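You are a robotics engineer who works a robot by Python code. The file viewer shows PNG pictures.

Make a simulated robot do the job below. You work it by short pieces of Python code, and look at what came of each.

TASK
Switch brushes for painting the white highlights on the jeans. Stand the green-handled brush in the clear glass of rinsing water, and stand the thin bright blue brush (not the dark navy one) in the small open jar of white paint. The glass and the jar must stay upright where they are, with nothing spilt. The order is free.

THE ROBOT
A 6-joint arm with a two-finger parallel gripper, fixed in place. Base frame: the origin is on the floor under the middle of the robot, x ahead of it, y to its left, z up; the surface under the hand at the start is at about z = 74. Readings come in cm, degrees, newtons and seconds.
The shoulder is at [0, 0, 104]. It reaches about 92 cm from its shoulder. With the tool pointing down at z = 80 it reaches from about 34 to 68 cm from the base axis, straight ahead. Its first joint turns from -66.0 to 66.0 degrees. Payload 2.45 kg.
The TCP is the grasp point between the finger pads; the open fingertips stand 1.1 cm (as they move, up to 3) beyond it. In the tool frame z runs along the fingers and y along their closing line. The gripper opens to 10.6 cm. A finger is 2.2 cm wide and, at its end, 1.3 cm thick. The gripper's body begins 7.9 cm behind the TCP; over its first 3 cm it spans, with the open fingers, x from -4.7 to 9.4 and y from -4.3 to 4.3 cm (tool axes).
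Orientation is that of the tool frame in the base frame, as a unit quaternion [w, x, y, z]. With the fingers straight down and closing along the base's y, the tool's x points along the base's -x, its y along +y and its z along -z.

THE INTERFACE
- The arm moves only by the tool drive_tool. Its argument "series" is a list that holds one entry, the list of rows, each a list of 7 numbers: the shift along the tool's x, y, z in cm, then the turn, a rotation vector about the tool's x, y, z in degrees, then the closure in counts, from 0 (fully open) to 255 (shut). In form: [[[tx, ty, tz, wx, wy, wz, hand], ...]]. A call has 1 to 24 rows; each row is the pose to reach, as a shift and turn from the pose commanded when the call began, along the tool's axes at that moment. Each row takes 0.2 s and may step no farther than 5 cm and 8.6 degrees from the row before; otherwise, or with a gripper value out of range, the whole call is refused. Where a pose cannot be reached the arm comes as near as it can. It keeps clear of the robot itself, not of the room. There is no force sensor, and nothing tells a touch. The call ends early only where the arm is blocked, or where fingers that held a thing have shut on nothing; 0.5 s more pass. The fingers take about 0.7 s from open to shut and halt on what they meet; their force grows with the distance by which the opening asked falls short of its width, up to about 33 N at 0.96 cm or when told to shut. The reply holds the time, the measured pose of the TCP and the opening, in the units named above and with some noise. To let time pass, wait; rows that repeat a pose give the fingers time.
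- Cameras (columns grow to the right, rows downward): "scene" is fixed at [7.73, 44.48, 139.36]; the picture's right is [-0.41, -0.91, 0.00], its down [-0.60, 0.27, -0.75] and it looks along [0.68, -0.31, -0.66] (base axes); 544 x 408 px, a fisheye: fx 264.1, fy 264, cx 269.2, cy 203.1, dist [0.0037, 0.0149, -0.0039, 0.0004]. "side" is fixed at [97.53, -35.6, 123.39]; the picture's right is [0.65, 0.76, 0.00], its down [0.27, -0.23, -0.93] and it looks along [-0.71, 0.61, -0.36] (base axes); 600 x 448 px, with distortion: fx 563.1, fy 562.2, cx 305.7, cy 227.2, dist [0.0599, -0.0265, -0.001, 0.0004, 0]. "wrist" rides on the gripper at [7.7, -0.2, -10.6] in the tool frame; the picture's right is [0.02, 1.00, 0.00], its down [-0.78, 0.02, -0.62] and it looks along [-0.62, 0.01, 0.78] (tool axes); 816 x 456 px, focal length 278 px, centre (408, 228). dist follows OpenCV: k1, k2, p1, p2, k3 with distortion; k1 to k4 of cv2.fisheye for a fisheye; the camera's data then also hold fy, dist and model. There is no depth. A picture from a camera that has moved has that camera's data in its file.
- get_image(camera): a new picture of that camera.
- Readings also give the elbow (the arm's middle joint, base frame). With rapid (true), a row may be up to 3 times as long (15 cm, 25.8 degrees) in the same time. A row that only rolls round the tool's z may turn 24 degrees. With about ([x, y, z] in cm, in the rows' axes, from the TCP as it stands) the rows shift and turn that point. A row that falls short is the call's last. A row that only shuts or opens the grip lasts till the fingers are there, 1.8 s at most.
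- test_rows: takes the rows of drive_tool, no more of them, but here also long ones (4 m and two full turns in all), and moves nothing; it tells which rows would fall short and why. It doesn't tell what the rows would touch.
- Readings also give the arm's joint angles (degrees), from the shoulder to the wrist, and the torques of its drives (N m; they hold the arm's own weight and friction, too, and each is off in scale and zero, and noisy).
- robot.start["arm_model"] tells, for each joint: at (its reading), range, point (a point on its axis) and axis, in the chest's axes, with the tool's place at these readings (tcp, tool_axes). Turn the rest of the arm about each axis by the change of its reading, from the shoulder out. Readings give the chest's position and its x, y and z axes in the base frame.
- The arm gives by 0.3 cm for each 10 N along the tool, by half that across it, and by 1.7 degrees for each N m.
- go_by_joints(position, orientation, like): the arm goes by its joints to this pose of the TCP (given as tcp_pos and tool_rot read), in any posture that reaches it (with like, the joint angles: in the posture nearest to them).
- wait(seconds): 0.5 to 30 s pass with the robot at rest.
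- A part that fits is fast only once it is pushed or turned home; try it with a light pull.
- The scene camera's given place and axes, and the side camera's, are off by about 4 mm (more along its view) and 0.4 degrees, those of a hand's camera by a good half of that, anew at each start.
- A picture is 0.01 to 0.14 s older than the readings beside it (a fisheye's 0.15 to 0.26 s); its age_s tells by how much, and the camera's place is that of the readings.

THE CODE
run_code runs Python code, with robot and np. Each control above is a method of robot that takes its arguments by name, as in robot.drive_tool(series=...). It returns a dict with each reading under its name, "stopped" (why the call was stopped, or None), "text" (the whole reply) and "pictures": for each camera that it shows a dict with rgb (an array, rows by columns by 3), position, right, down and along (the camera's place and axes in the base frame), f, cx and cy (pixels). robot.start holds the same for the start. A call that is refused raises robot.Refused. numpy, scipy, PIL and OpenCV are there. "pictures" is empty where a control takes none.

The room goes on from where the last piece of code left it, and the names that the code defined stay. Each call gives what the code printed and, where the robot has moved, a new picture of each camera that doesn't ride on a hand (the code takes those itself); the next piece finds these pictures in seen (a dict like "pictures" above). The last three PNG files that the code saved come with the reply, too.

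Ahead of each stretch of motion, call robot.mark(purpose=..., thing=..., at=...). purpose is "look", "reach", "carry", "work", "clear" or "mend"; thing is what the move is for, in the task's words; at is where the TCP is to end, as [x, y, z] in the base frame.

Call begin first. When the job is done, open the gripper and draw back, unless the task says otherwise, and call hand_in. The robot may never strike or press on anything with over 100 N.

Request:
begin()

```text
The code runs in /workdir/runs/start0.
clock: 0.0
tcp_pos: [42.39, 1.3, 114.41]
tool_rot: [0.001, 0.001, 1.0, -0.001]
gripper_width: 10.58
joint angles: [-2.0, 6.8, 0.0, 85.9, 0.0, 90.0, 1.9]
joint torques: [-0.71, -11.07, 0.23, -10.59, -0.07, 0.05, -0.04]
elbow: [3.63, 0.25, 135.16]
chest position: [-0.01, -0.06, 103.93]
chest axes: [[1.0, 0.0004, 0.0], [-0.0004, 1.0, 0.0], [0.0, 0.0, 1.0]]
at 0 s; pictures: scene, side
```

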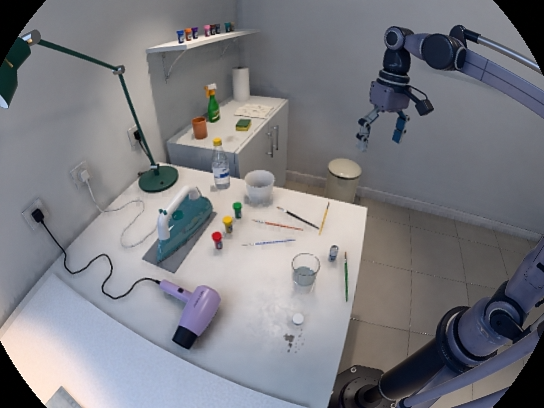

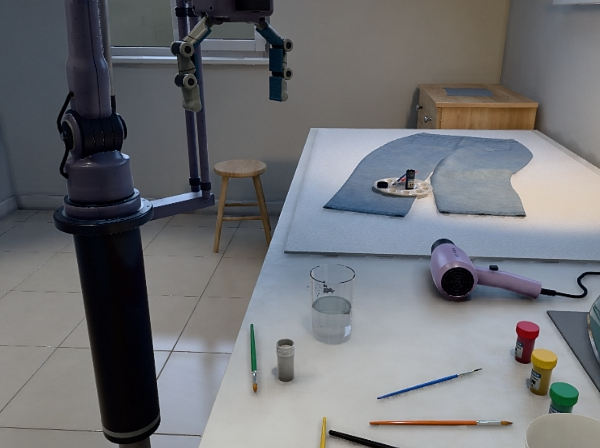

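```python
from PIL import Image
import cv2, json
print(robot.start.keys())
print(robot.start['arm_model'])
P={}
for c in ['scene','side','wrist']:
    r=robot.get_image(camera=c)
    P[c]=r['pictures'][c]
    print(c,{k:v for k,v in P[c].items() if k!='rgb'})
def save(img,name,box=None,s=1):
    im=Image.fromarray(img)
    if box: im=im.crop(box)
    im=im.resize((int(im.width*s),int(im.height*s)),Image.LANCZOS)
    im.save(name)
save(P['scene']['rgb'],'a.png',(200,160,380,370),5)
save(P['side']['rgb'],'b.png',(220,240,600,448),3.5)
save(P['wrist']['rgb'],'c.png',None,1.6)
```

```text
dict_keys(['stopped', 'text', 'clock', 'tcp_pos', 'tool_rot', 'gripper_width', 'joint angles', 'joint torques', 'elbow', 'chest position', 'chest axes', 'pictures', 'arm_model'])
{'at': [-1.97, 6.76, 0.0, 85.89, 0.03, 89.97, 1.94], 'range': [[-64.0, 64.0], [-52.0, 84.0], [0.0, 0.0], [28.0, 167.0], [-164.0, 164.0], [-115.0, 115.0], [-172.0, 172.0]], 'point': [[0.0, 0.0, -11.5], [0.0, 0.0, 0.0], [1.1, 0.04, 9.29], [3.67, 0.13, 30.98], [32.38, 1.11, 33.05], [42.37, 1.45, 33.05], [42.38, 1.46, 26.65]], 'axis': [[0.0, 0.0, -1.0], [0.0, 0.0, 0.0], [0.0, 0.0, 0.0], [0.0, 0.0, 0.0], [0.9994, 0.0343, 0.0], [-0.0343, 0.9994, 0.0004], [0.0005, 0.0005, -1.0]], 'slides': [False, False, False, False, False, False, False], 'tcp': [42.39, 1.46, 10.45], 'tool_axes': [[-1.0, -0.0004, -0.0005], [-0.0004, 1.0, 0.0005], [0.0005, 0.0005, -1.0]]}
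scene {'position': array([  7.73,  44.48, 139.36]), 'right': array([-0.4136, -0.9104,  0.    ]), 'down': array([-0.6001,  0.2727, -0.752 ]), 'along': array([ 0.6846, -0.3111, -0.6592]), 'f': 264.1, 'cx': 269.2, 'cy': 203.1, 'fy': 264.0, 'dist': array([ 0.0037,  0.0149, -0.0039,  0.0004]), 'model': 'fisheye', 'age_s': 0.206}
side {'position': array([ 97.53, -35.6 , 123.39]), 'right': array([0.6548, 0.7558, 0.    ]), 'down': array([ 0.2701, -0.234 , -0.934 ]), 'along': array([-0.7059,  0.6116, -0.3573]), 'f': 563.1, 'cx': 305.7, 'cy': 227.2, 'fy': 562.2, 'dist': array([ 0.0599, -0.0265, -0.001 ,  0.0004,  0.    ]), 'model': 'radial', 'age_s': 0.018}
wrist {'position': array([ 34.66,   1.22, 125.01]), 'right': array([-2.220e-02,  9.997e-01, -5.000e-04]), 'down': array([0.7827, 0.0176, 0.6221]), 'along': array([ 0.6219,  0.0134, -0.783 ]), 'f': 278.4, 'cx': 408.0, 'cy': 228.0, 'age_s': 0.039}
at 0 s; pictures: a.png, b.png, c.png
```

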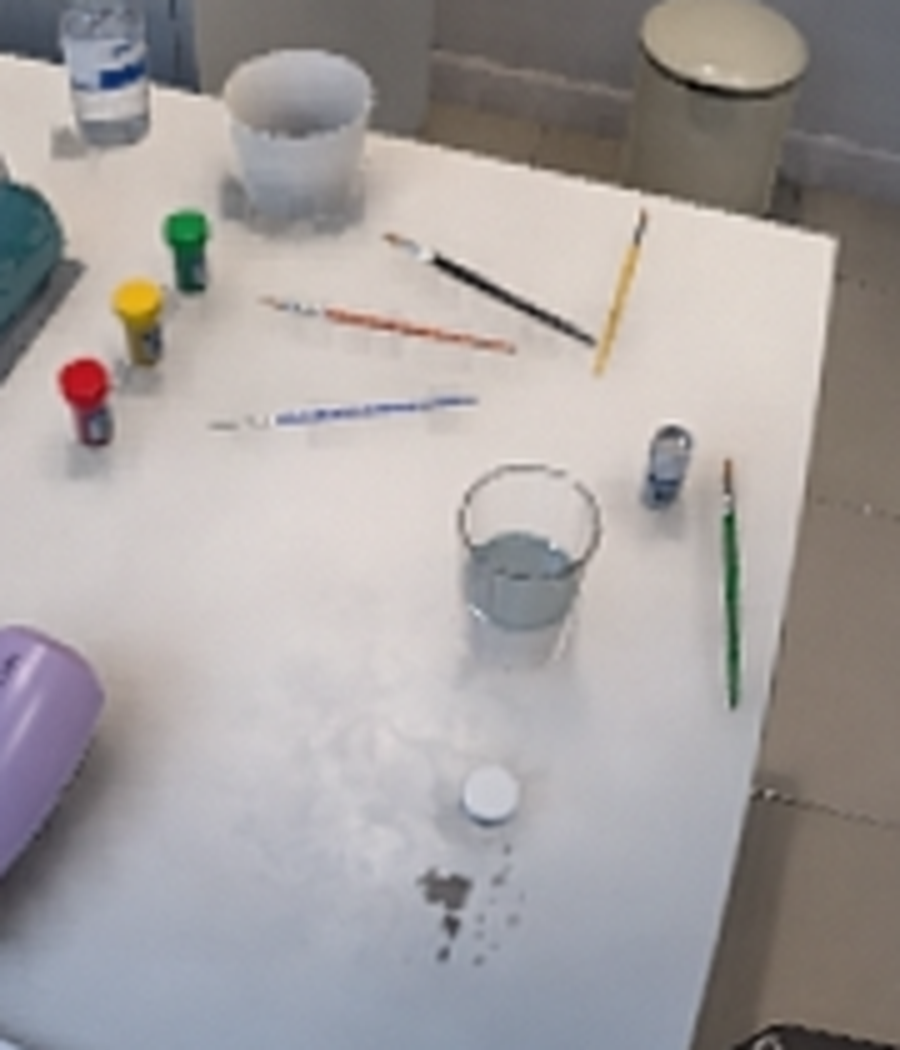

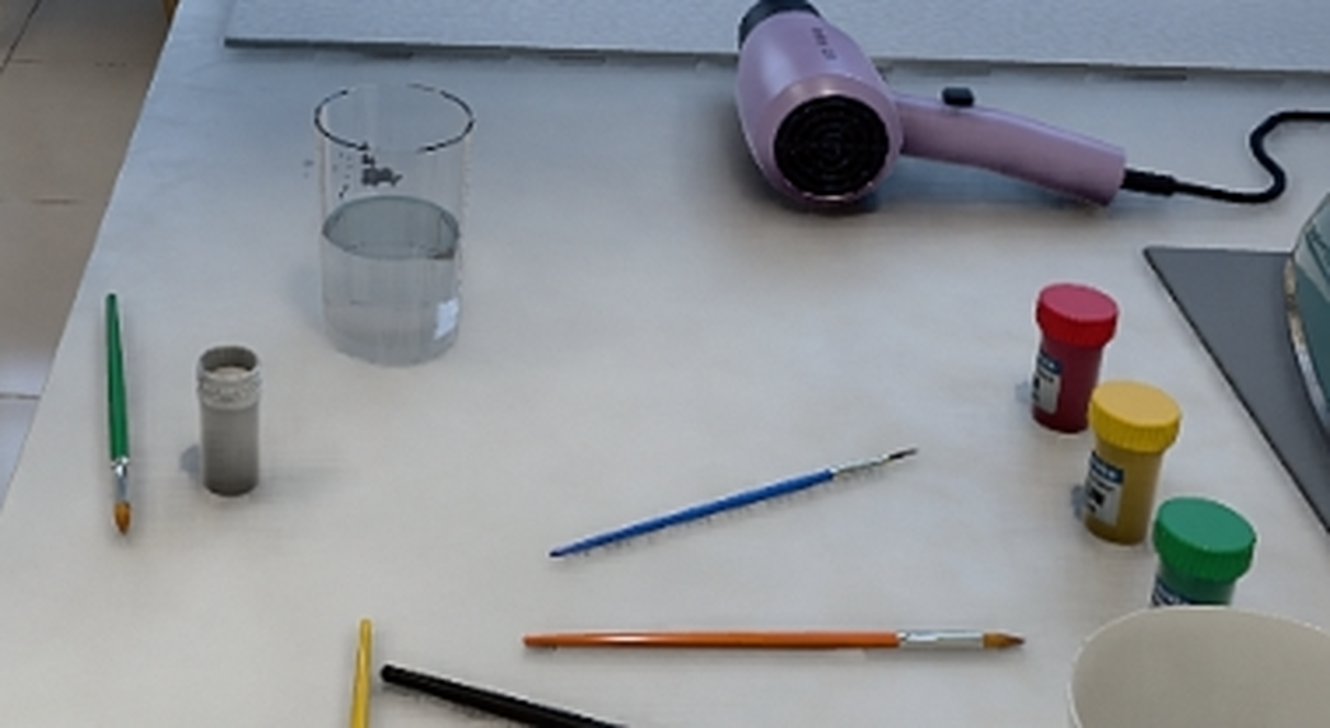

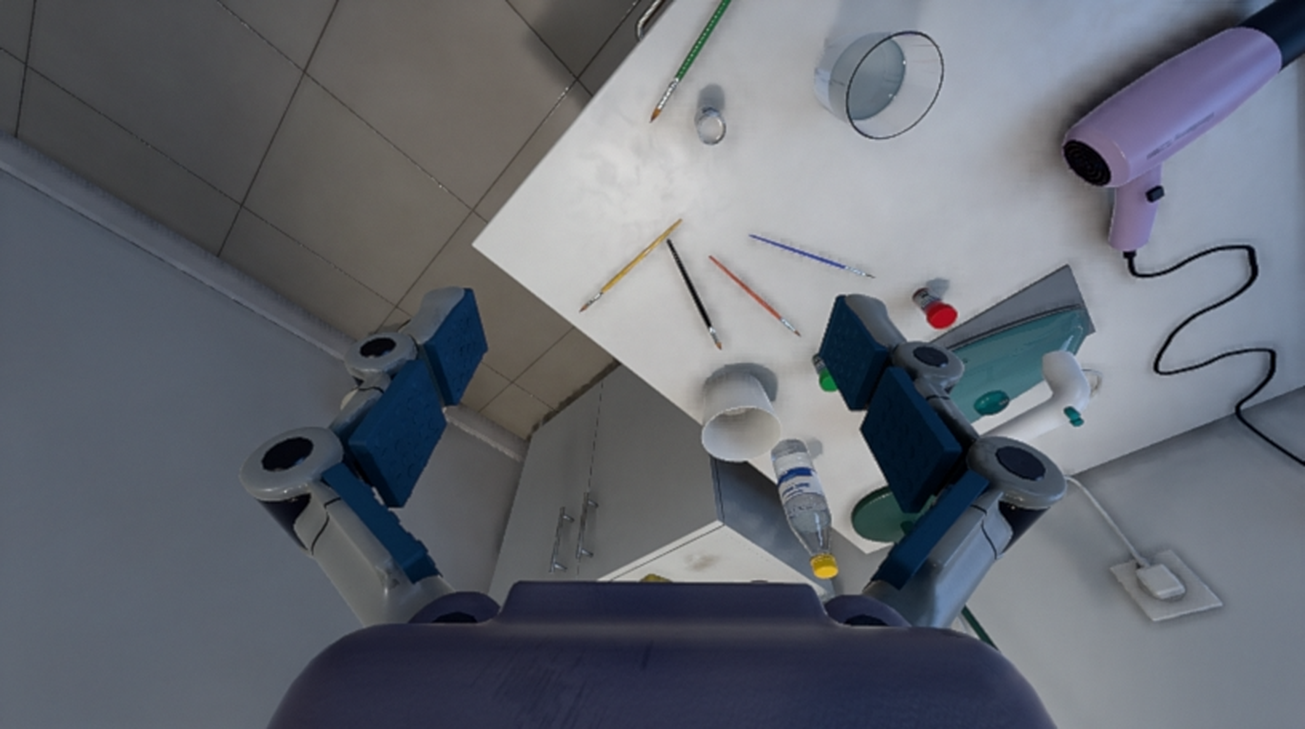

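```python
from scipy.spatial.transform import Rotation as Rot
from scipy.optimize import least_squares
def Kmat(c): return np.array([[c['f'],0,c['cx']],[0,c.get('fy',c['f']),c['cy']],[0,0,1.]])
def Rc(c): return np.array([c['right'],c['down'],c['along']])
def ray(c,uv):
    p=np.array(uv,float).reshape(1,1,2)
    m=c.get('model')
    if m=='fisheye': n=cv2.fisheye.undistortPoints(p,Kmat(c),np.array(c['dist']))[0,0]
    elif m=='radial': n=cv2.undistortPoints(p,Kmat(c),np.array(c['dist']))[0,0]
    else: n=np.array([(uv[0]-c['cx'])/c['f'],(uv[1]-c['cy'])/c['f']])
    d=Rc(c).T@np.array([n[0],n[1],1]); return np.array(c['position']),d/np.linalg.norm(d)
def proj(c,X):
    X=np.atleast_2d(X).astype(float); q=(X-c['position'])@Rc(c).T
    m=c.get('model')
    if m=='fisheye': return cv2.fisheye.projectPoints(q.reshape(-1,1,3),np.zeros(3),np.zeros(3),Kmat(c),np.array(c['dist']))[0].reshape(-1,2)
    if m=='radial': return cv2.projectPoints(q.reshape(-1,1,3),np.zeros(3),np.zeros(3),Kmat(c),np.array(c['dist']))[0].reshape(-1,2)
    return q[:,:2]/q[:,2:]*c['f']+[c['cx'],c['cy']]
def onz(c,uv,z):
    o,d=ray(c,uv); return o+d*(z-o[2])/d[2]
def tri(obs):
    A=np.zeros((3,3));b=np.zeros(3)
    for c,uv in obs:
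        o,d=ray(c,uv);M=np.eye(3)-np.outer(d,d);A+=M;b+=M@o
    X=np.linalg.solve(A,b)
    return X,[np.round(proj(c,X)[0]-uv,1) for c,uv in obs]
from PIL import ImageDraw
def zoom(img,box,s,grid=10):
    im=Image.fromarray(img).crop(box); im=im.resize((im.width*s,im.height*s),Image.BICUBIC)
    d=ImageDraw.Draw(im)
    for x in range((box[0]//grid+1)*grid,box[2],grid):
        X=(x-box[0]+.5)*s; d.line([(X,0),(X,6)],fill='red'); d.text((X+1,6),str(x),fill='red')
    for y in range((box[1]//grid+1)*grid,box[3],grid):
        Y=(y-box[1]+.5)*s; d.line([(0,Y),(6,Y)],fill='red'); d.text((7,Y-5),str(y),fill='red')
    return im
np.set_printoptions(precision=2,suppress=True)
sc=lambda x,y:(200+x/5-.5,160+y/5-.5)
sd=lambda x,y:(220+x/3.5-.5,240+y/3.5-.5)
wr=lambda x,y:(x/1.6-.5,y/1.6-.5)
S,D,W=P['scene'],P['side'],P['wrist']
F={'g_tip':[(S,sc(728,459)),(D,sd(123,534)),(W,wr(651,122))],
'g_end':[(S,sc(734,709)),(D,sd(111,294))],
'b_tip':[(S,sc(209,427)),(D,sd(917,451)),(W,wr(875,277))],
'b_end':[(S,sc(478,401)),(D,sd(551,554)),(W,wr(750,235.5))],
'o_tip':[(S,sc(260,300)),(D,sd(1025,640)),(W,wr(801,336))],
'o_end':[(S,sc(516,350)),(D,sd(524,640)),(W,wr(710,256))],
'y_end':[(S,sc(598,376)),(D,sd(366,620)),(W,wr(681,219))],
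'k_end':[(S,sc(596,344)),(D,sd(382,672)),(W,wr(669,240))],
'jar_top':[(S,sc(672,441)),(D,sd(229,361)),(W,wr(711.5,128))],
'glass_top':[(S,sc(530,521)),(D,sd(394,118)),(W,wr(895,85))],
'red_top':[(S,sc(84,376)),(D,sd(1077,300)),(W,wr(942,316))],
}
for k,v in F.items(): print(k,*tri(v))
zoom(W['rgb'],(390,0,610,110),6).save('a.png')
zoom(D['rgb'],(240,255,370,400),7).save('b.png')
```

```text
g_tip [43.79  1.33 74.21] [array([0.4, 0.6]), array([-1.6, -0.2]), array([1.2, 2.5])]
g_end [28.95 11.56 74.41] [array([-0.4, -0. ]), array([-0.6, -0.1])]
b_tip [60.79 30.21 73.75] [array([0.1, 0.4]), array([-2. ,  0.9]), array([1. , 1.8])]
b_end [55.52 13.38 73.9 ] [array([0.3, 0.3]), array([-1.6,  0.6]), array([1.1, 1.4])]
o_tip [70.03 22.86 73.88] [array([0.4, 0.6]), array([-1.7,  1.1]), array([1.1, 1.8])]
o_end [58.26  8.89 74.01] [array([0.4, 0.5]), array([-1.7,  0.6]), array([1.2, 1.7])]
y_end [53.75  5.1  74.11] [array([0.4, 0.5]), array([-2.2,  0.6]), array([1.6, 2.1])]
k_end [56.24  3.72 74.2 ] [array([0.4, 0.5]), array([-1.5,  0.3]), array([1.1, 1.7])]
jar_top [43.4   7.04 79.49] [array([0.9, 0.9]), array([-1.9,  0.1]), array([2. , 3.9])]
glass_top [39.12 20.09 84.77] [array([0.2, 1. ]), array([-2. , -0.2]), array([0.6, 4.4])]
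red_top [63.18 37.15 79.29] [array([0.1, 0.5]), array([-2.9,  1.9]), array([1.7, 2.7])]
at 0 s; pictures: a.png, b.png
```

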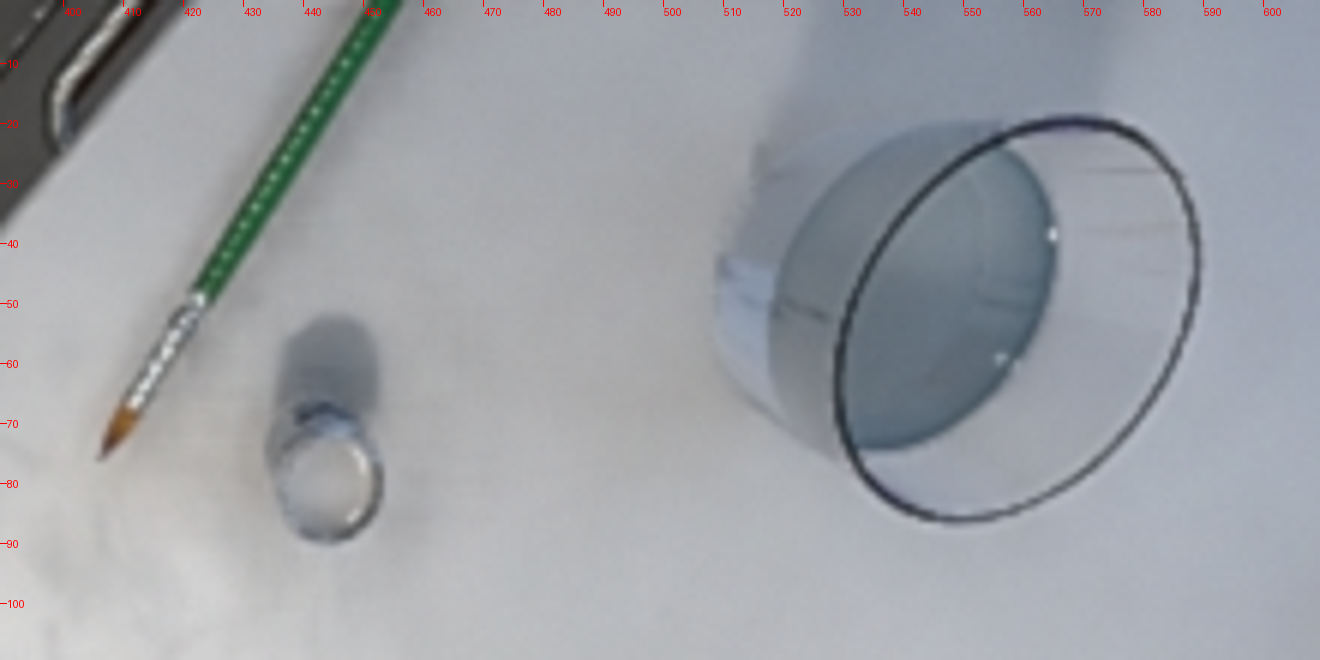

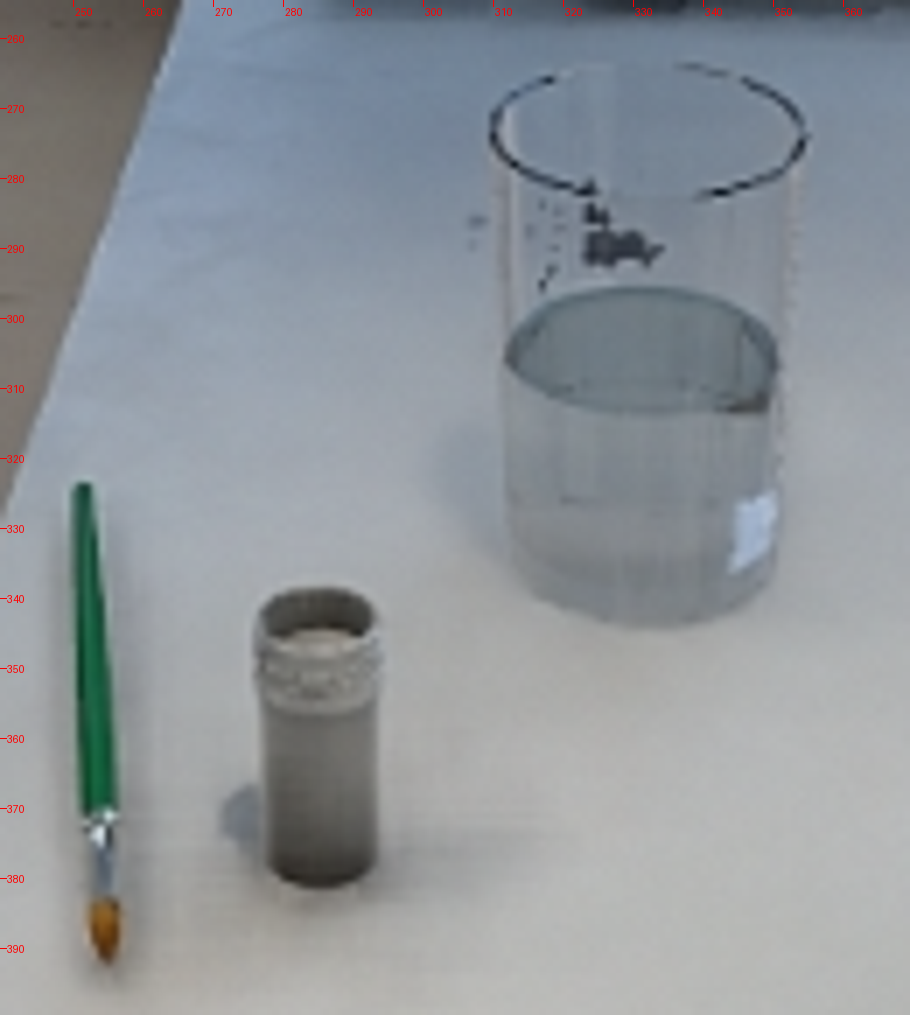

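```python
def Rq(q): return Rot.from_quat([q[1],q[2],q[3],q[0]]).as_matrix()
st=robot.start
p0=np.array(st['tcp_pos']);R0=Rq(st['tool_rot'])
def toolray(c,uv,p,R):
    o,d=ray(c,uv); return R.T@(o-p),R.T@d
for nm,uv,y in [('Ltop',wr(471,289),-5.29),('Lbot',wr(487,349),-5.29),('Lbot2',wr(457,405),-5.29),('Ltop2',wr(430,345),-5.29),('Rtop',wr(837,295),5.29),('Rbot',wr(818,353),5.29),('Rbot2',wr(849,410),5.29)]:
    o,d=toolray(W,uv,p0,R0); print(nm,o+d*(y-o[1])/d[1])
def toolR(az,tilt):
    # az: azimuth of tool -x when pointing down; tilt>0: fingers lean toward az; tilt=-90: horizontal, camera up, pointing to az+180
    a=np.radians(az);t=np.radians(tilt);h=np.array([np.cos(a),np.sin(a),0]);u=np.array([0,0,1.])
    z=np.sin(t)*h-np.cos(t)*u; x=-np.cos(t)*h-np.sin(t)*u
    return np.array([x,np.cross(z,x),z]).T
def ik(p,R):
    w=p-22.6*R[:,2]; a=np.arctan2(w[1],w[0]); r=np.hypot(w[0],w[1])-10; z=w[2]-103.95
    d=np.hypot(r,z); l1,l2=31.2,28.8
    b=np.arctan2(r,z); q2=b-np.arccos(np.clip((l1*l1+d*d-l2*l2)/(2*l1*d),-1,1)); q4=b+np.arccos(np.clip((l2*l2+d*d-l1*l1)/(2*l2*d),-1,1))
    M=Rot.from_euler('z',-a).as_matrix()@R@np.array([[0,0,1],[0,1,0],[-1,0,0.]]).T
    e=Rot.from_matrix(M).as_euler('XYX',degrees=True)
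    return np.array([-np.degrees(a),np.degrees(q2),np.degrees(q4),*e,d])
print(ik(p0,R0))
def row(p,R,pc,Rc_,g): return [*(Rc_.T@(p-pc)),*Rot.from_matrix(Rc_.T@R).as_rotvec(degrees=True),g]
gt=np.array([43.79,1.33,74.2]);ge=np.array([28.95,11.56,74.2]);gd=(gt-ge)/np.linalg.norm(gt-ge)
for s,t in [(13,-10),(13,-13),(14,-15),(14,-18)]:
    R=toolR(-34.6,t);p=gt-s*gd-2.6*R[:,2]
    print(s,t,p,ik(p,R)); print(robot.test_rows(series=[[list(map(float,row(p,R,p0,R0,0)))]])['text'])
zoom(D['rgb'],(150,0,310,130),7).save('a.png')
zoom(S['rgb'],(340,15,480,165),7).save('b.png')
zoom(W['rgb'],(140,165,680,400),3,20).save('c.png')
```

```text
Ltop [ 1.25 -5.29  1.01]
Lbot [-0.96 -5.29  1.05]
Lbot2 [-0.85 -5.29 -1.7 ]
Ltop2 [ 1.37 -5.29 -1.96]
Rtop [1.52 5.29 0.61]
Rbot [-0.57  5.29  0.65]
Rbot2 [-0.44  5.29 -2.07]
[-1.82  6.7  85.87 -0.12 89.89  1.93 46.27]
13 -10 [33.46  8.45 76.76] [ -9.63  42.05 167.34   7.01  97.15  44.67  27.66]
every row is in reach
13 -13 [33.57  8.38 76.73] [ -8.27  43.1  166.28   8.93  99.49  43.62  28.63]
every row is in reach
14 -15 [32.82  8.89 76.71] [ -8.42  43.5  166.82  10.36 100.91  44.01  28.56]
every row is in reach
14 -18 [32.92  8.82 76.67] [ -7.15  44.77 165.92  12.21 103.33  43.19  29.55]
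every row is in reach
at 0 s; pictures: scene, side, a.png, b.png, c.png
```

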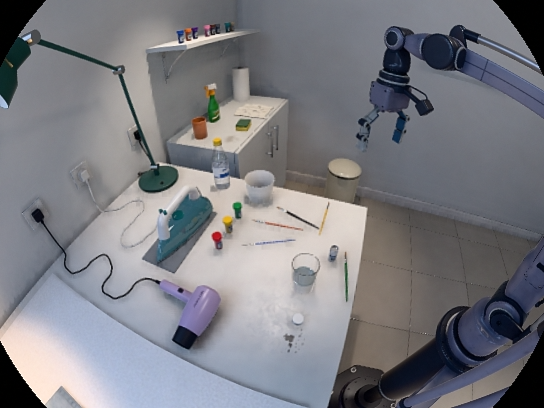

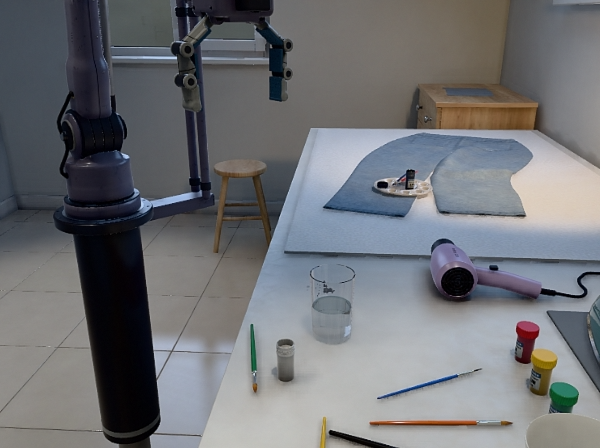

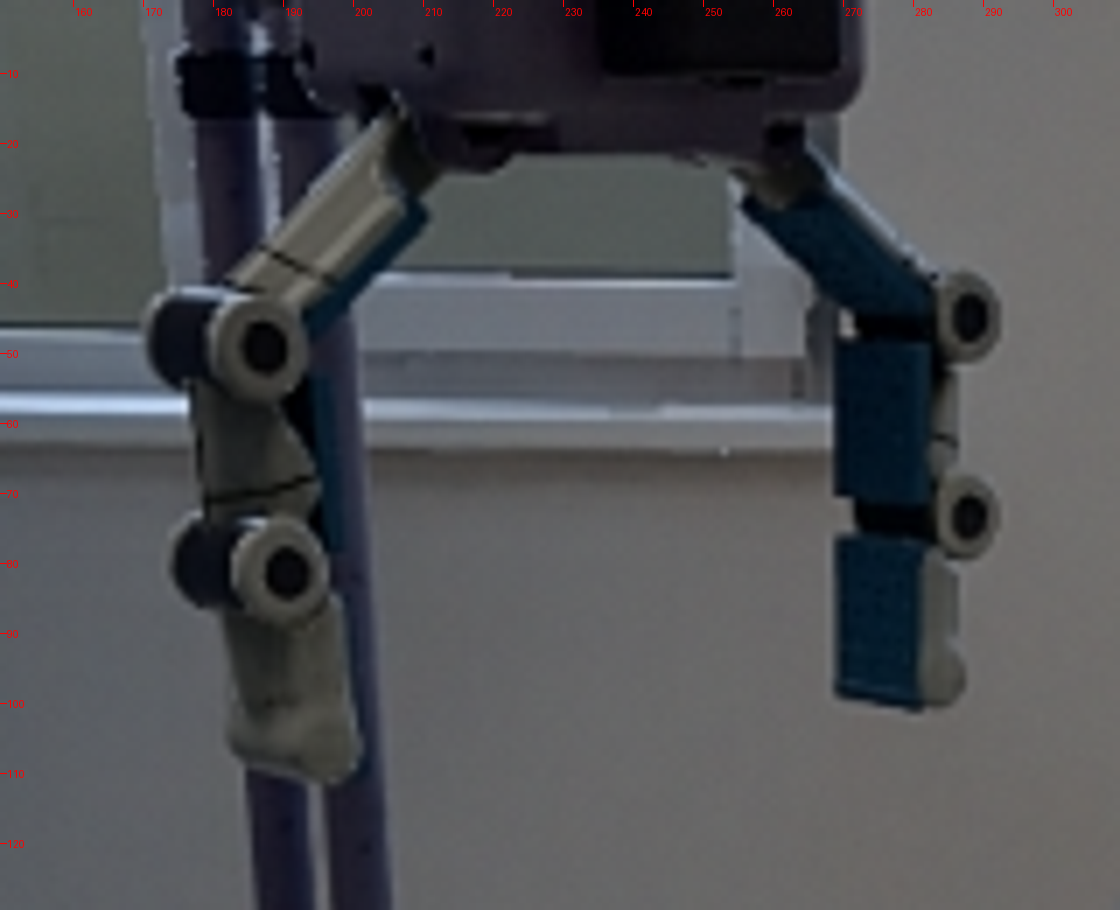

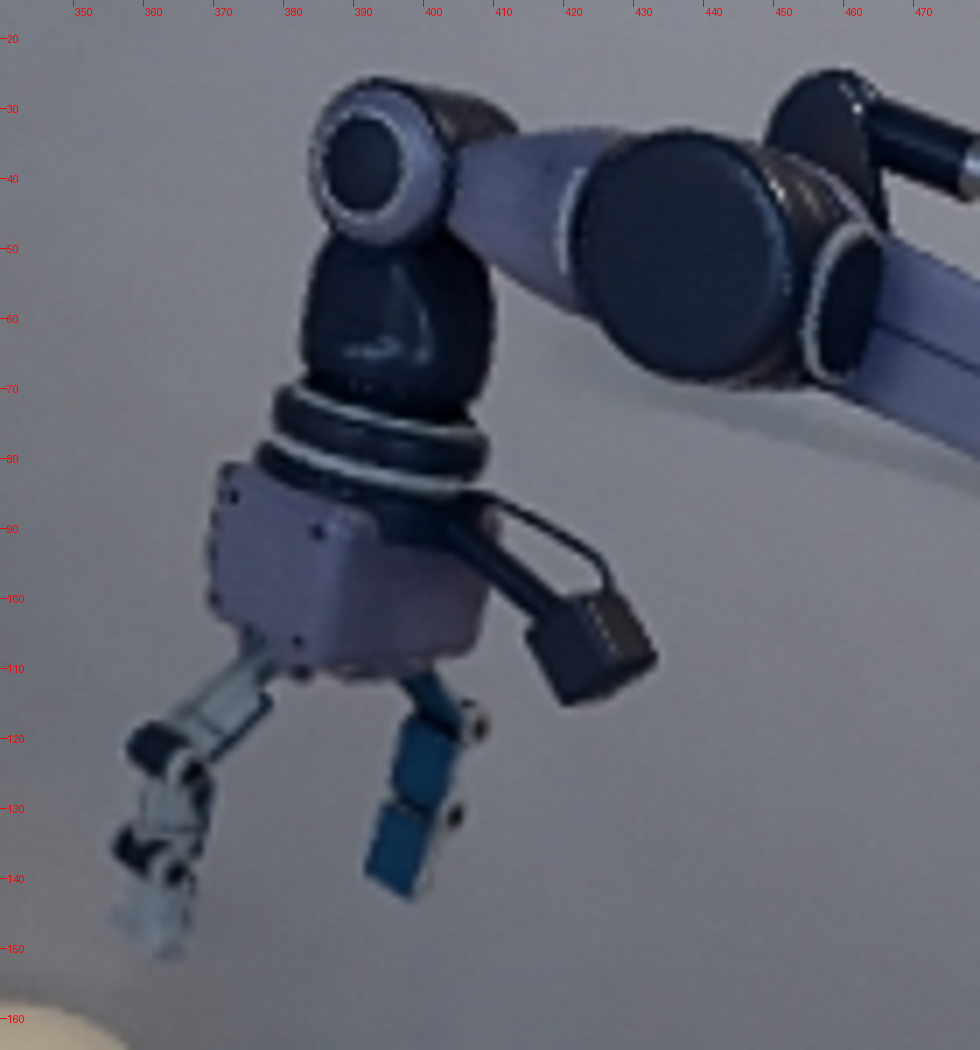

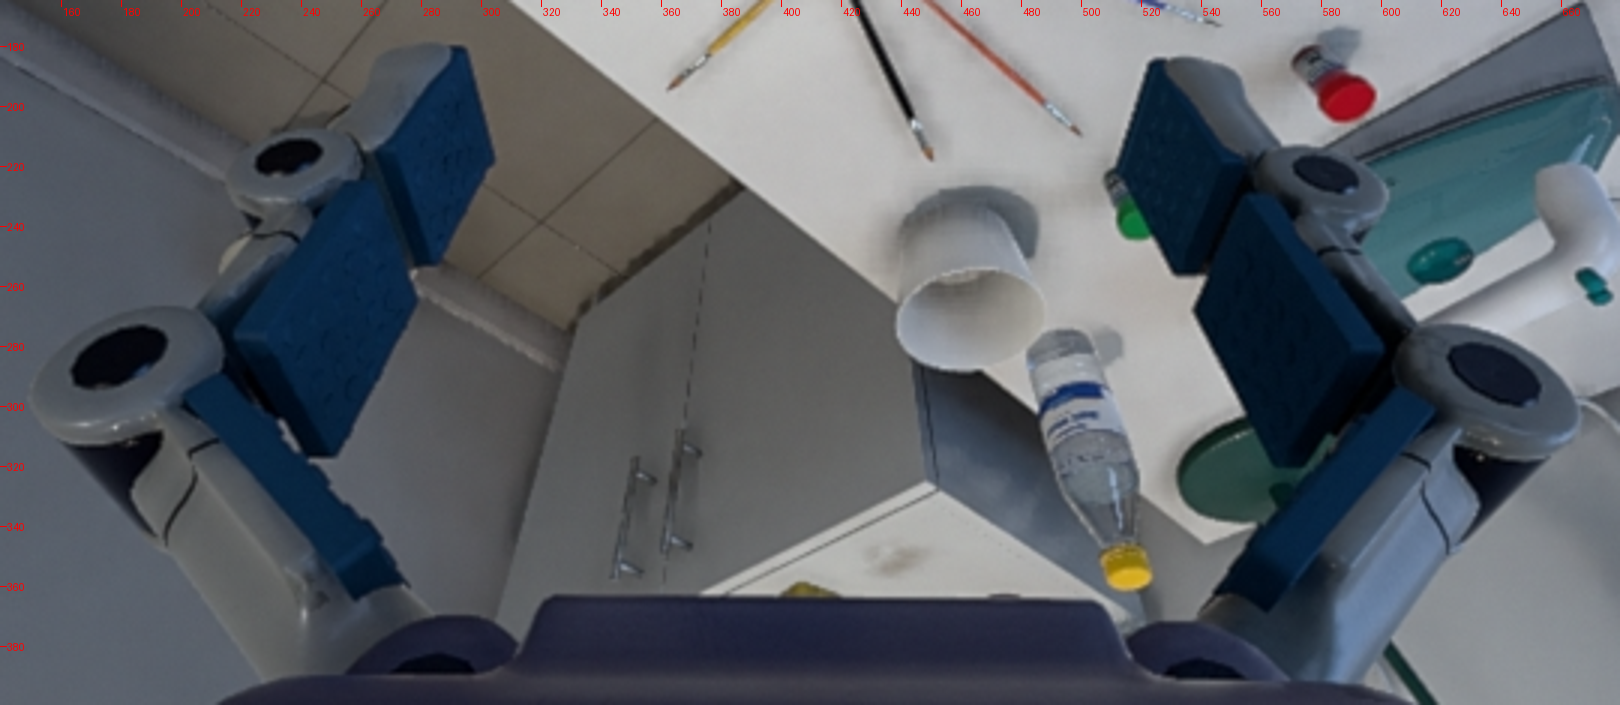

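```python
def snap(cams=('scene','side','wrist'),n=5):
    out={};ps=[];qs=[];ws=[];tq=[];ja=[]
    for c in cams:
        rs=[robot.get_image(camera=c) for i in range(n)]
        pc=dict(rs[0]['pictures'][c])
        pc['rgb']=np.mean([r['pictures'][c]['rgb'] for r in rs],0).round().astype(np.uint8)
        for k in ['position','right','down','along']: pc[k]=np.mean([r['pictures'][c][k] for r in rs],0)
        out[c]=pc
        for r in rs:
            if 'tcp_pos' in r: ps.append(r['tcp_pos']);qs.append(Rq(r['tool_rot']));ws.append(r['gripper_width']);tq.append(r['joint torques']);ja.append(r['joint angles'])
    if ps:
        out['p']=np.mean(ps,0);out['R']=Rot.from_matrix(qs).mean().as_matrix();out['w']=np.mean(ws);out['tq']=np.mean(tq,0);out['psd']=np.std(ps,0);out['q']=np.mean(ja,0)
    else: print(rs[0]['text'])
    return out
s0=snap()
print({k:v for k,v in s0.items() if k not in('scene','side','wrist')})
gl=np.array([39.12,20.09,74.7]);jar=np.array([43.4,7.04,74.2])
for haz in [102,106,110,114]:
  h=np.array([np.cos(np.radians(haz)),np.sin(np.radians(haz)),0])
  for dl,tip in [(0,gl+[0,0,13]+1*h),(8,gl-2.4*h)]:
    R=toolR(haz-180,-90+dl); b=R@np.array([-np.cos(np.radians(16)),0,-np.sin(np.radians(16))])
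    p=tip-14*b-2.6*R[:,2]; print('g',haz,dl,p,ik(p,R))
for haz in [78,84,90]:
  h=np.array([np.cos(np.radians(haz)),np.sin(np.radians(haz)),0])
  for dl,tip in [(3,jar+[0,0,8]),(14,jar-0.7*h)]:
    R=toolR(haz-180,-90+dl); b=-R[:,0]
    p=tip-11*b-2.8*R[:,2]; print('b',haz,dl,p,ik(p,R))
print(ik(np.array([57.5,19.7,77]),toolR(72.6,0)))
zoom(s0['scene']['rgb'],(285,235,360,310),12,5).save('a.png')
zoom(s0['side']['rgb'],(365,355,520,435),8).save('b.png')
zoom(s0['wrist']['rgb'],(355,125,560,230),7).save('c.png')
```

```text
taken
{}
g 102 0 [ 38.65  22.3  101.16] [ -0.26  42.03 154.37  90.   101.74  90.    33.47]
g 102 8 [38.97 20.79 87.85] [  1.44  60.98 167.25  81.78 103.31  88.1   36.05]
g 106 0 [ 38.5   22.26 101.16] [ -0.69  43.25 152.38  90.   105.31  90.    34.84]
g 106 8 [38.92 20.78 87.85] [  0.93  61.65 164.62  81.64 106.76  87.57  37.41]
g 110 0 [ 38.35  22.21 101.16] [ -1.21  44.5  150.42  90.   108.79  90.    36.2 ]
g 110 8 [38.87 20.77 87.85] [  0.33  62.42 162.05  81.48 110.12  87.05  38.76]
g 114 0 [ 38.2   22.15 101.16] [ -1.82  45.78 148.48  90.   112.18  90.    37.52]
g 114 8 [38.83 20.75 87.85] [ -0.36  63.27 159.55  81.28 113.39  86.51  40.08]
b 78 3 [42.94  4.87 93.33] [ 24.22  53.54 166.25  86.93 102.21  89.35  33.3 ]
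b 78 14 [43.24  6.3  85.55] [ 21.39  60.17 171.06  75.82  99.1   87.71  34.09]
b 84 3 [43.17  4.83 93.33] [ 23.35  54.89 161.95  86.86 107.32  89.06  35.72]
b 84 14 [43.32  6.29 85.55] [ 20.72  61.04 166.82  75.54 104.27  86.36  36.25]
b 90 3 [43.4   4.82 93.33] [ 22.24  56.48 157.81  86.76 112.21  88.77  38.08]
b 90 14 [43.4   6.28 85.55] [ 19.82  62.16 162.74  75.16 109.21  85.02  38.38]
[-18.91  64.44 128.2   -0.    90.   -53.69  50.97]
at 0 s; pictures: a.png, b.png, c.png
```

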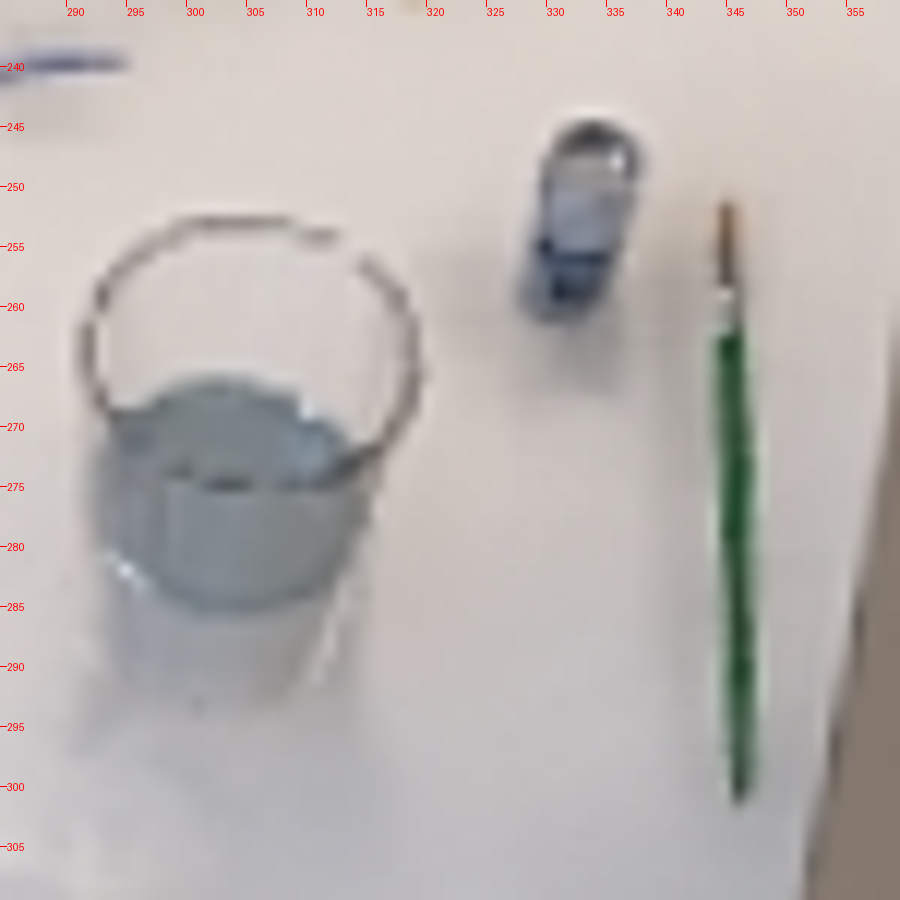

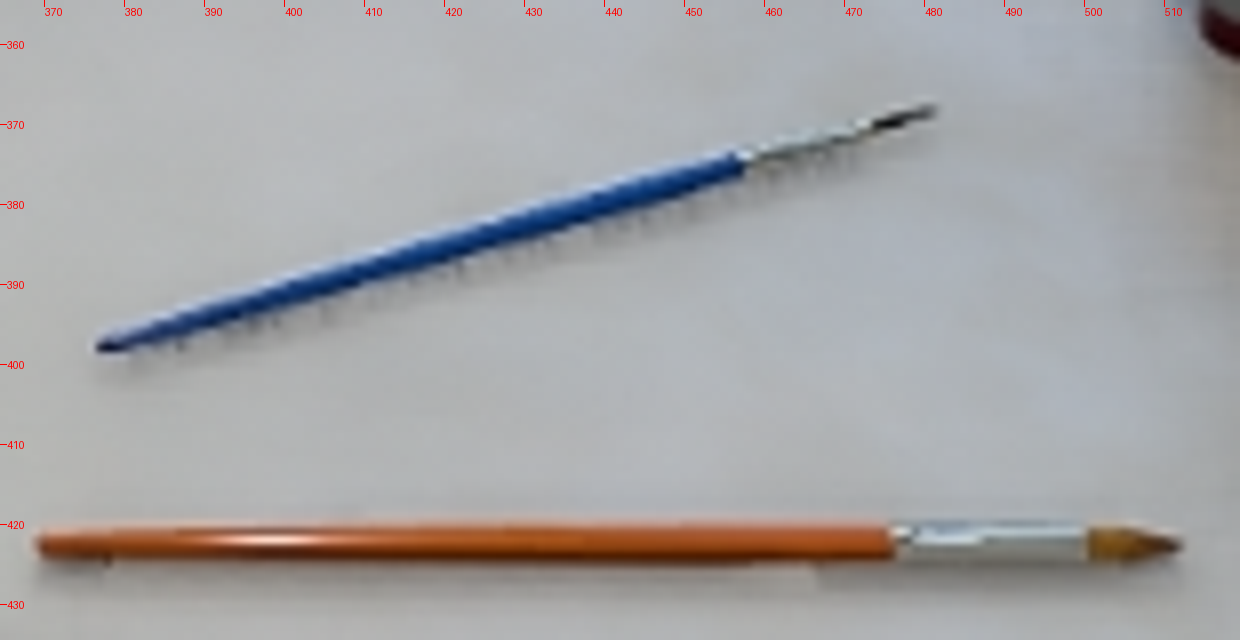

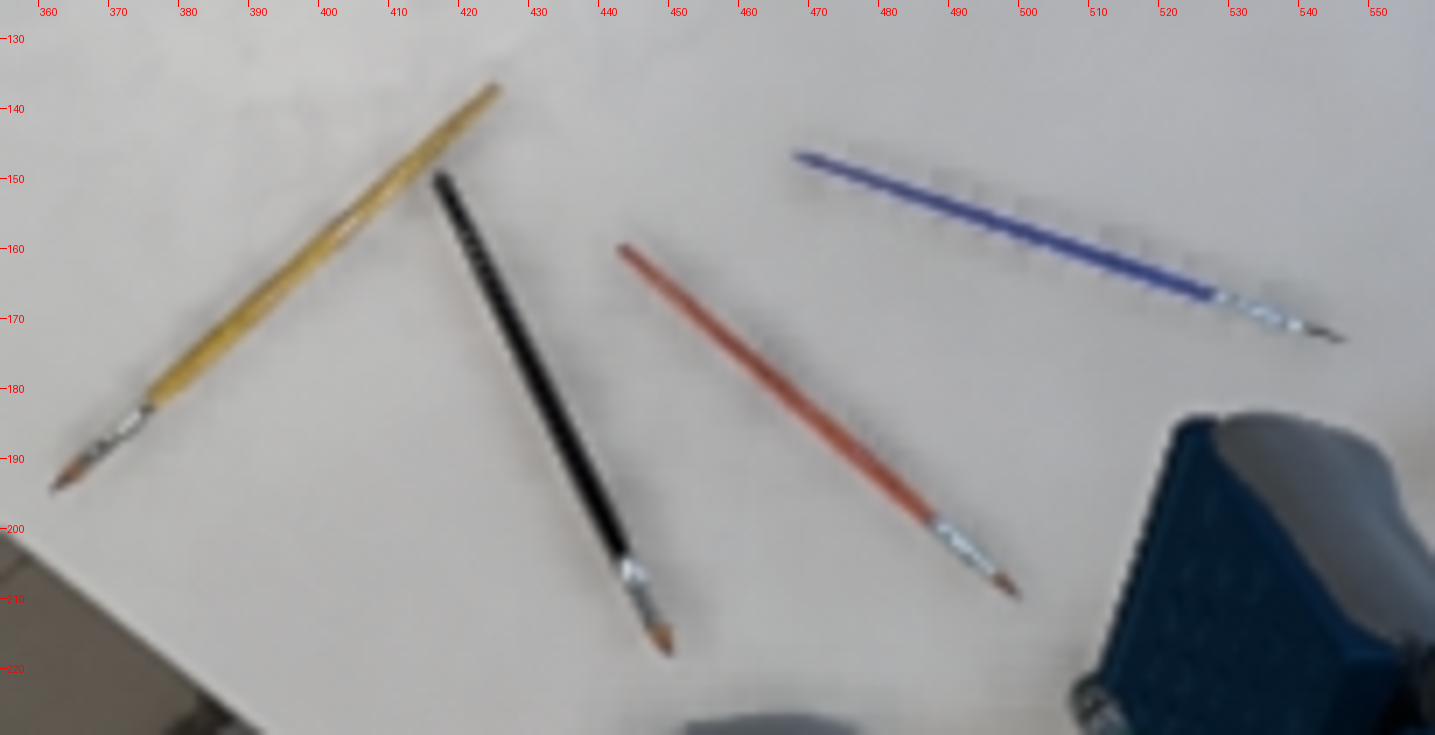

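```python
from scipy.spatial.transform import Slerp
cmd={'p':p0.copy(),'R':R0.copy(),'g':0}
last={}
def rows_of(poses): return [[float(v) for v in row(p,R,cmd['p'],cmd['R'],int(round(g)))] for p,R,g in poses]
def steps(poses):
    pp,RR=cmd['p'],cmd['R'];a=[];b=[]
    for p,R,g in poses:
        a.append(np.linalg.norm(p-pp));b.append(np.degrees(Rot.from_matrix(RR.T@R).magnitude()));pp,RR=p,R
    return max(a),max(b)
def test(poses):
    print(len(poses),steps(poses),robot.test_rows(series=[rows_of(poses)])['text'])
def drive(poses):
    r=robot.drive_tool(series=[rows_of(poses)])
    cmd['p'],cmd['R'],cmd['g']=poses[-1]
    last.update(p=np.array(r['tcp_pos']),R=Rq(r['tool_rot']),w=r['gripper_width'],tq=np.array(r['joint torques']),q=np.array(r['joint angles']))
    print(r['text']); print('stopped',r['stopped'],'err',last['p']-cmd['p'],Rot.from_matrix(cmd['R'].T@last['R']).as_rotvec(degrees=True))
    return r
ease=lambda t:t*t*(3-2*t)
def line(p,R,g,n,start=None):
    ps,Rs,gs=start or (cmd['p'],cmd['R'],cmd['g'])
    sl=Slerp([0,1],Rot.from_matrix([Rs,R]))
    return [(ps+(p-ps)*ease(t),sl(ease(t)).as_matrix(),gs+(g-gs)*t) for t in np.arange(1,n+1)/n]
def snap(cams=('scene','side','wrist'),n=4):
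    out={}
    for c in cams:
        rs=[robot.get_image(camera=c) for i in range(n)]
        pc=dict(rs[0]['pictures'][c])
        pc['rgb']=np.mean([r['pictures'][c]['rgb'] for r in rs],0).round().astype(np.uint8)
        for k in ['position','right','down','along']: pc[k]=np.mean([r['pictures'][c][k] for r in rs],0)
        out[c]=pc
    out.update(last); return out
s0.update(p=p0,R=R0)
Rg=toolR(-34.6,-16); G=gt-14*gd
pre=G-2.8*Rg[:,2]+[0,0,6.5]
path=line(pre,Rg,200,13)
test(path)
robot.mark(purpose='reach',thing='green-handled brush',at=[float(v) for v in G-2.8*Rg[:,2]])
drive(path)
s1=snap()
save(s1['wrist']['rgb'],'a.png',None,2)
zoom(s1['side']['rgb'],(200,230,370,400),6).save('b.png')
```

```text
13 (np.float64(3.8350000305830427), np.float64(4.373155188327867)) every row is in reach
clock: 3.0
tcp_pos: [32.67, 9.1, 83.46]
tool_rot: [-0.133, 0.292, 0.946, 0.042]
gripper_width: 2.29
joint angles: [-8.4, 30.0, 0.0, 153.9, 11.2, 101.7, 43.8]
joint torques: [-0.58, -11.76, 0.45, -5.97, 0.23, 0.39, -0.07]
elbow: [15.52, 2.44, 130.84]
joints allow a turn about the tool's z of: [120.0, -210.0]
chest position: [-0.01, -0.06, 103.93]
chest axes: [[1.0, 0.0, 0.0], [0.0, 1.0, 0.0], [0.0, 0.0, 1.0]]
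stopped None err [-0.23  0.26  0.07] [-0.02  0.04 -0.3 ]
at 3 s; pictures: scene, side, a.png, b.png
```

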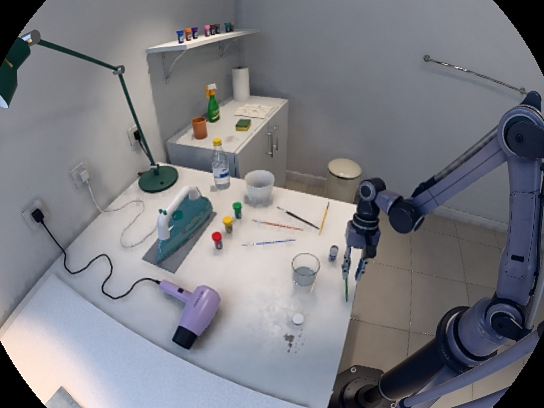

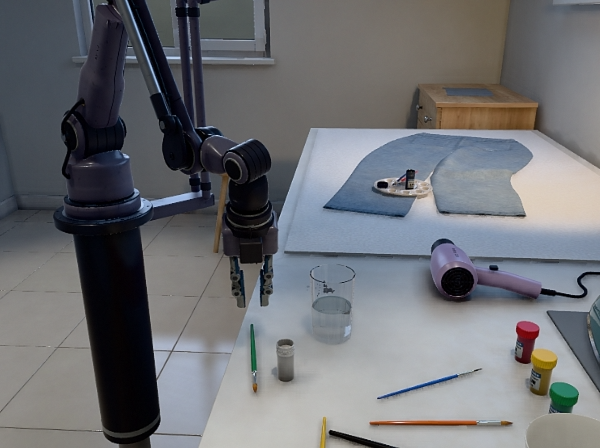

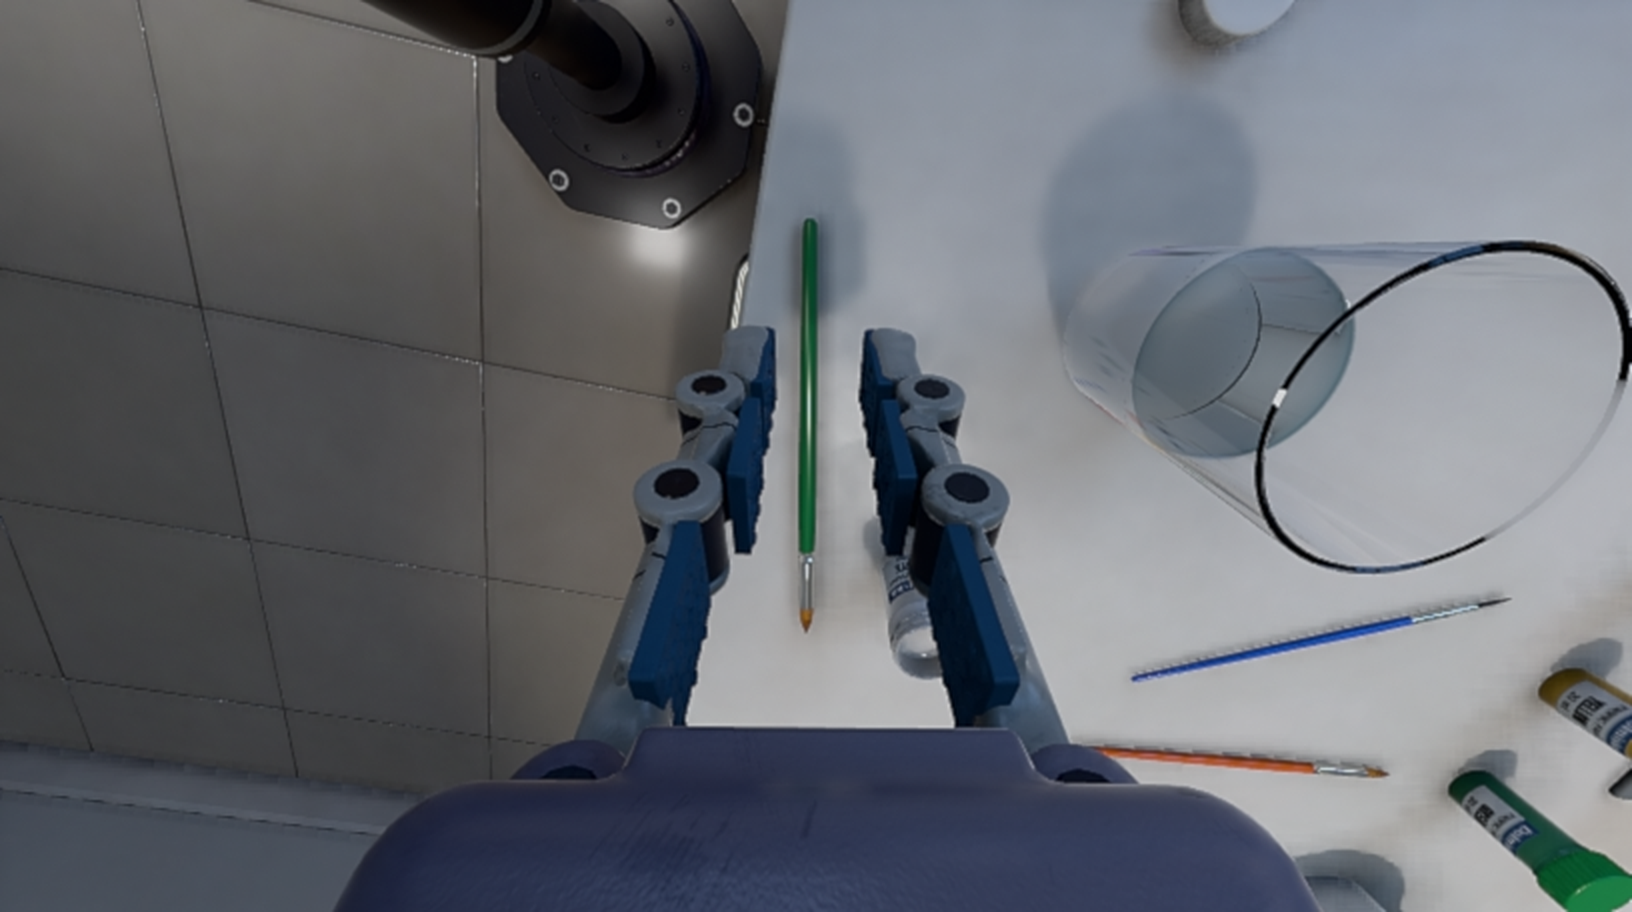

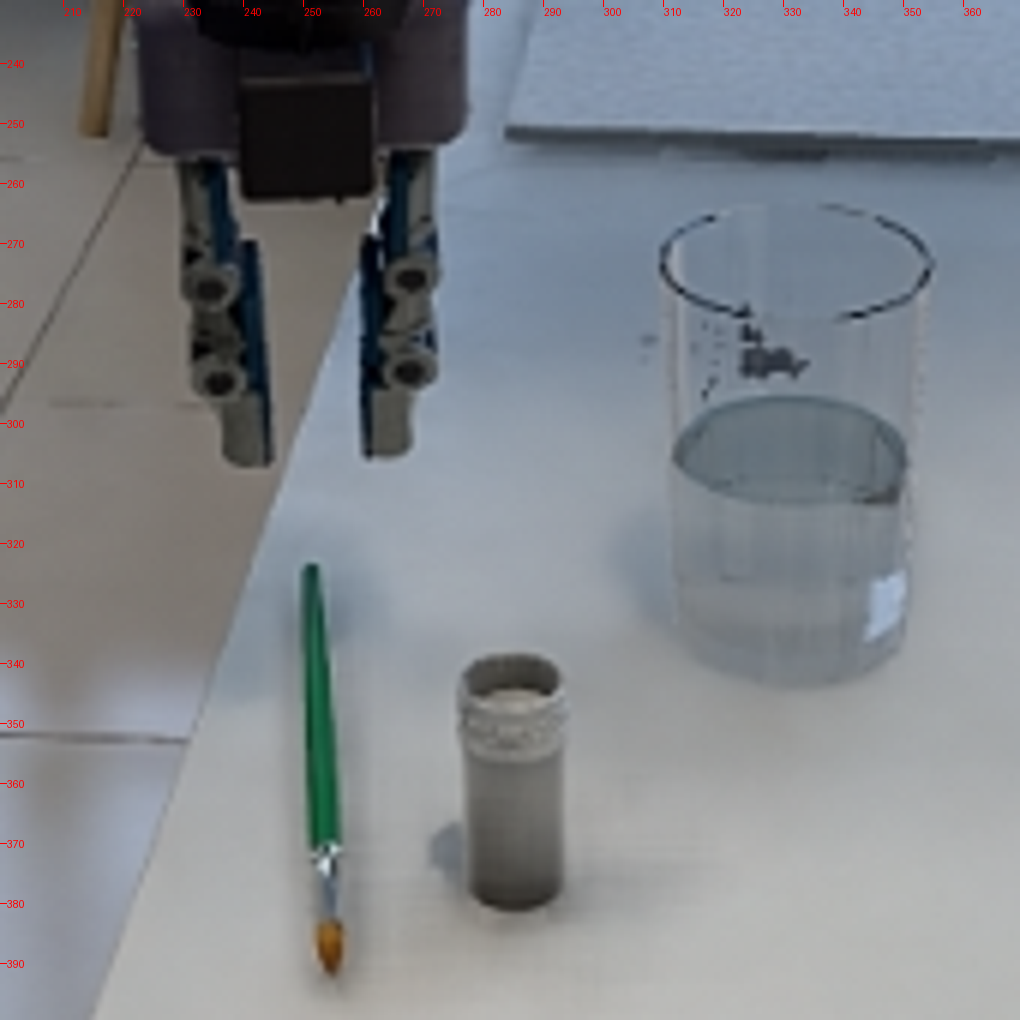

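```python
print({k:v for k,v in s1['wrist'].items() if k!='rgb'})
for i in range(4): print(robot.get_image(camera='wrist')['pictures']['wrist']['position'])
zoom(s1['wrist']['rgb'],(310,100,510,330),6).save('a.png')
zoom(s1['wrist']['rgb'],(555,280,770,400),6).save('b.png')
a=zoom(s1['side']['rgb'],(220,260,285,330),12,5);b=zoom(s1['scene']['rgb'],(320,235,385,305),12,5)
def cat(ims):
    o=Image.new('RGB',(sum(i.width for i in ims),max(i.height for i in ims)));x=0
    for i in ims:o.paste(i,(x,0));x+=i.width
    return o
cat([a,b]).save('c.png')
```

```text
{'position': array([28.98, 11.46, 95.73]), 'right': array([0.55, 0.84, 0.01]), 'down': array([ 0.77, -0.51,  0.38]), 'along': array([ 0.32, -0.2 , -0.93]), 'f': 278.4, 'cx': 408.0, 'cy': 228.0, 'age_s': 0.042}
[28.98 11.46 95.73]
[28.98 11.46 95.73]
[28.98 11.46 95.73]
[28.98 11.46 95.73]
at 3 s; pictures: a.png, b.png, c.png
```

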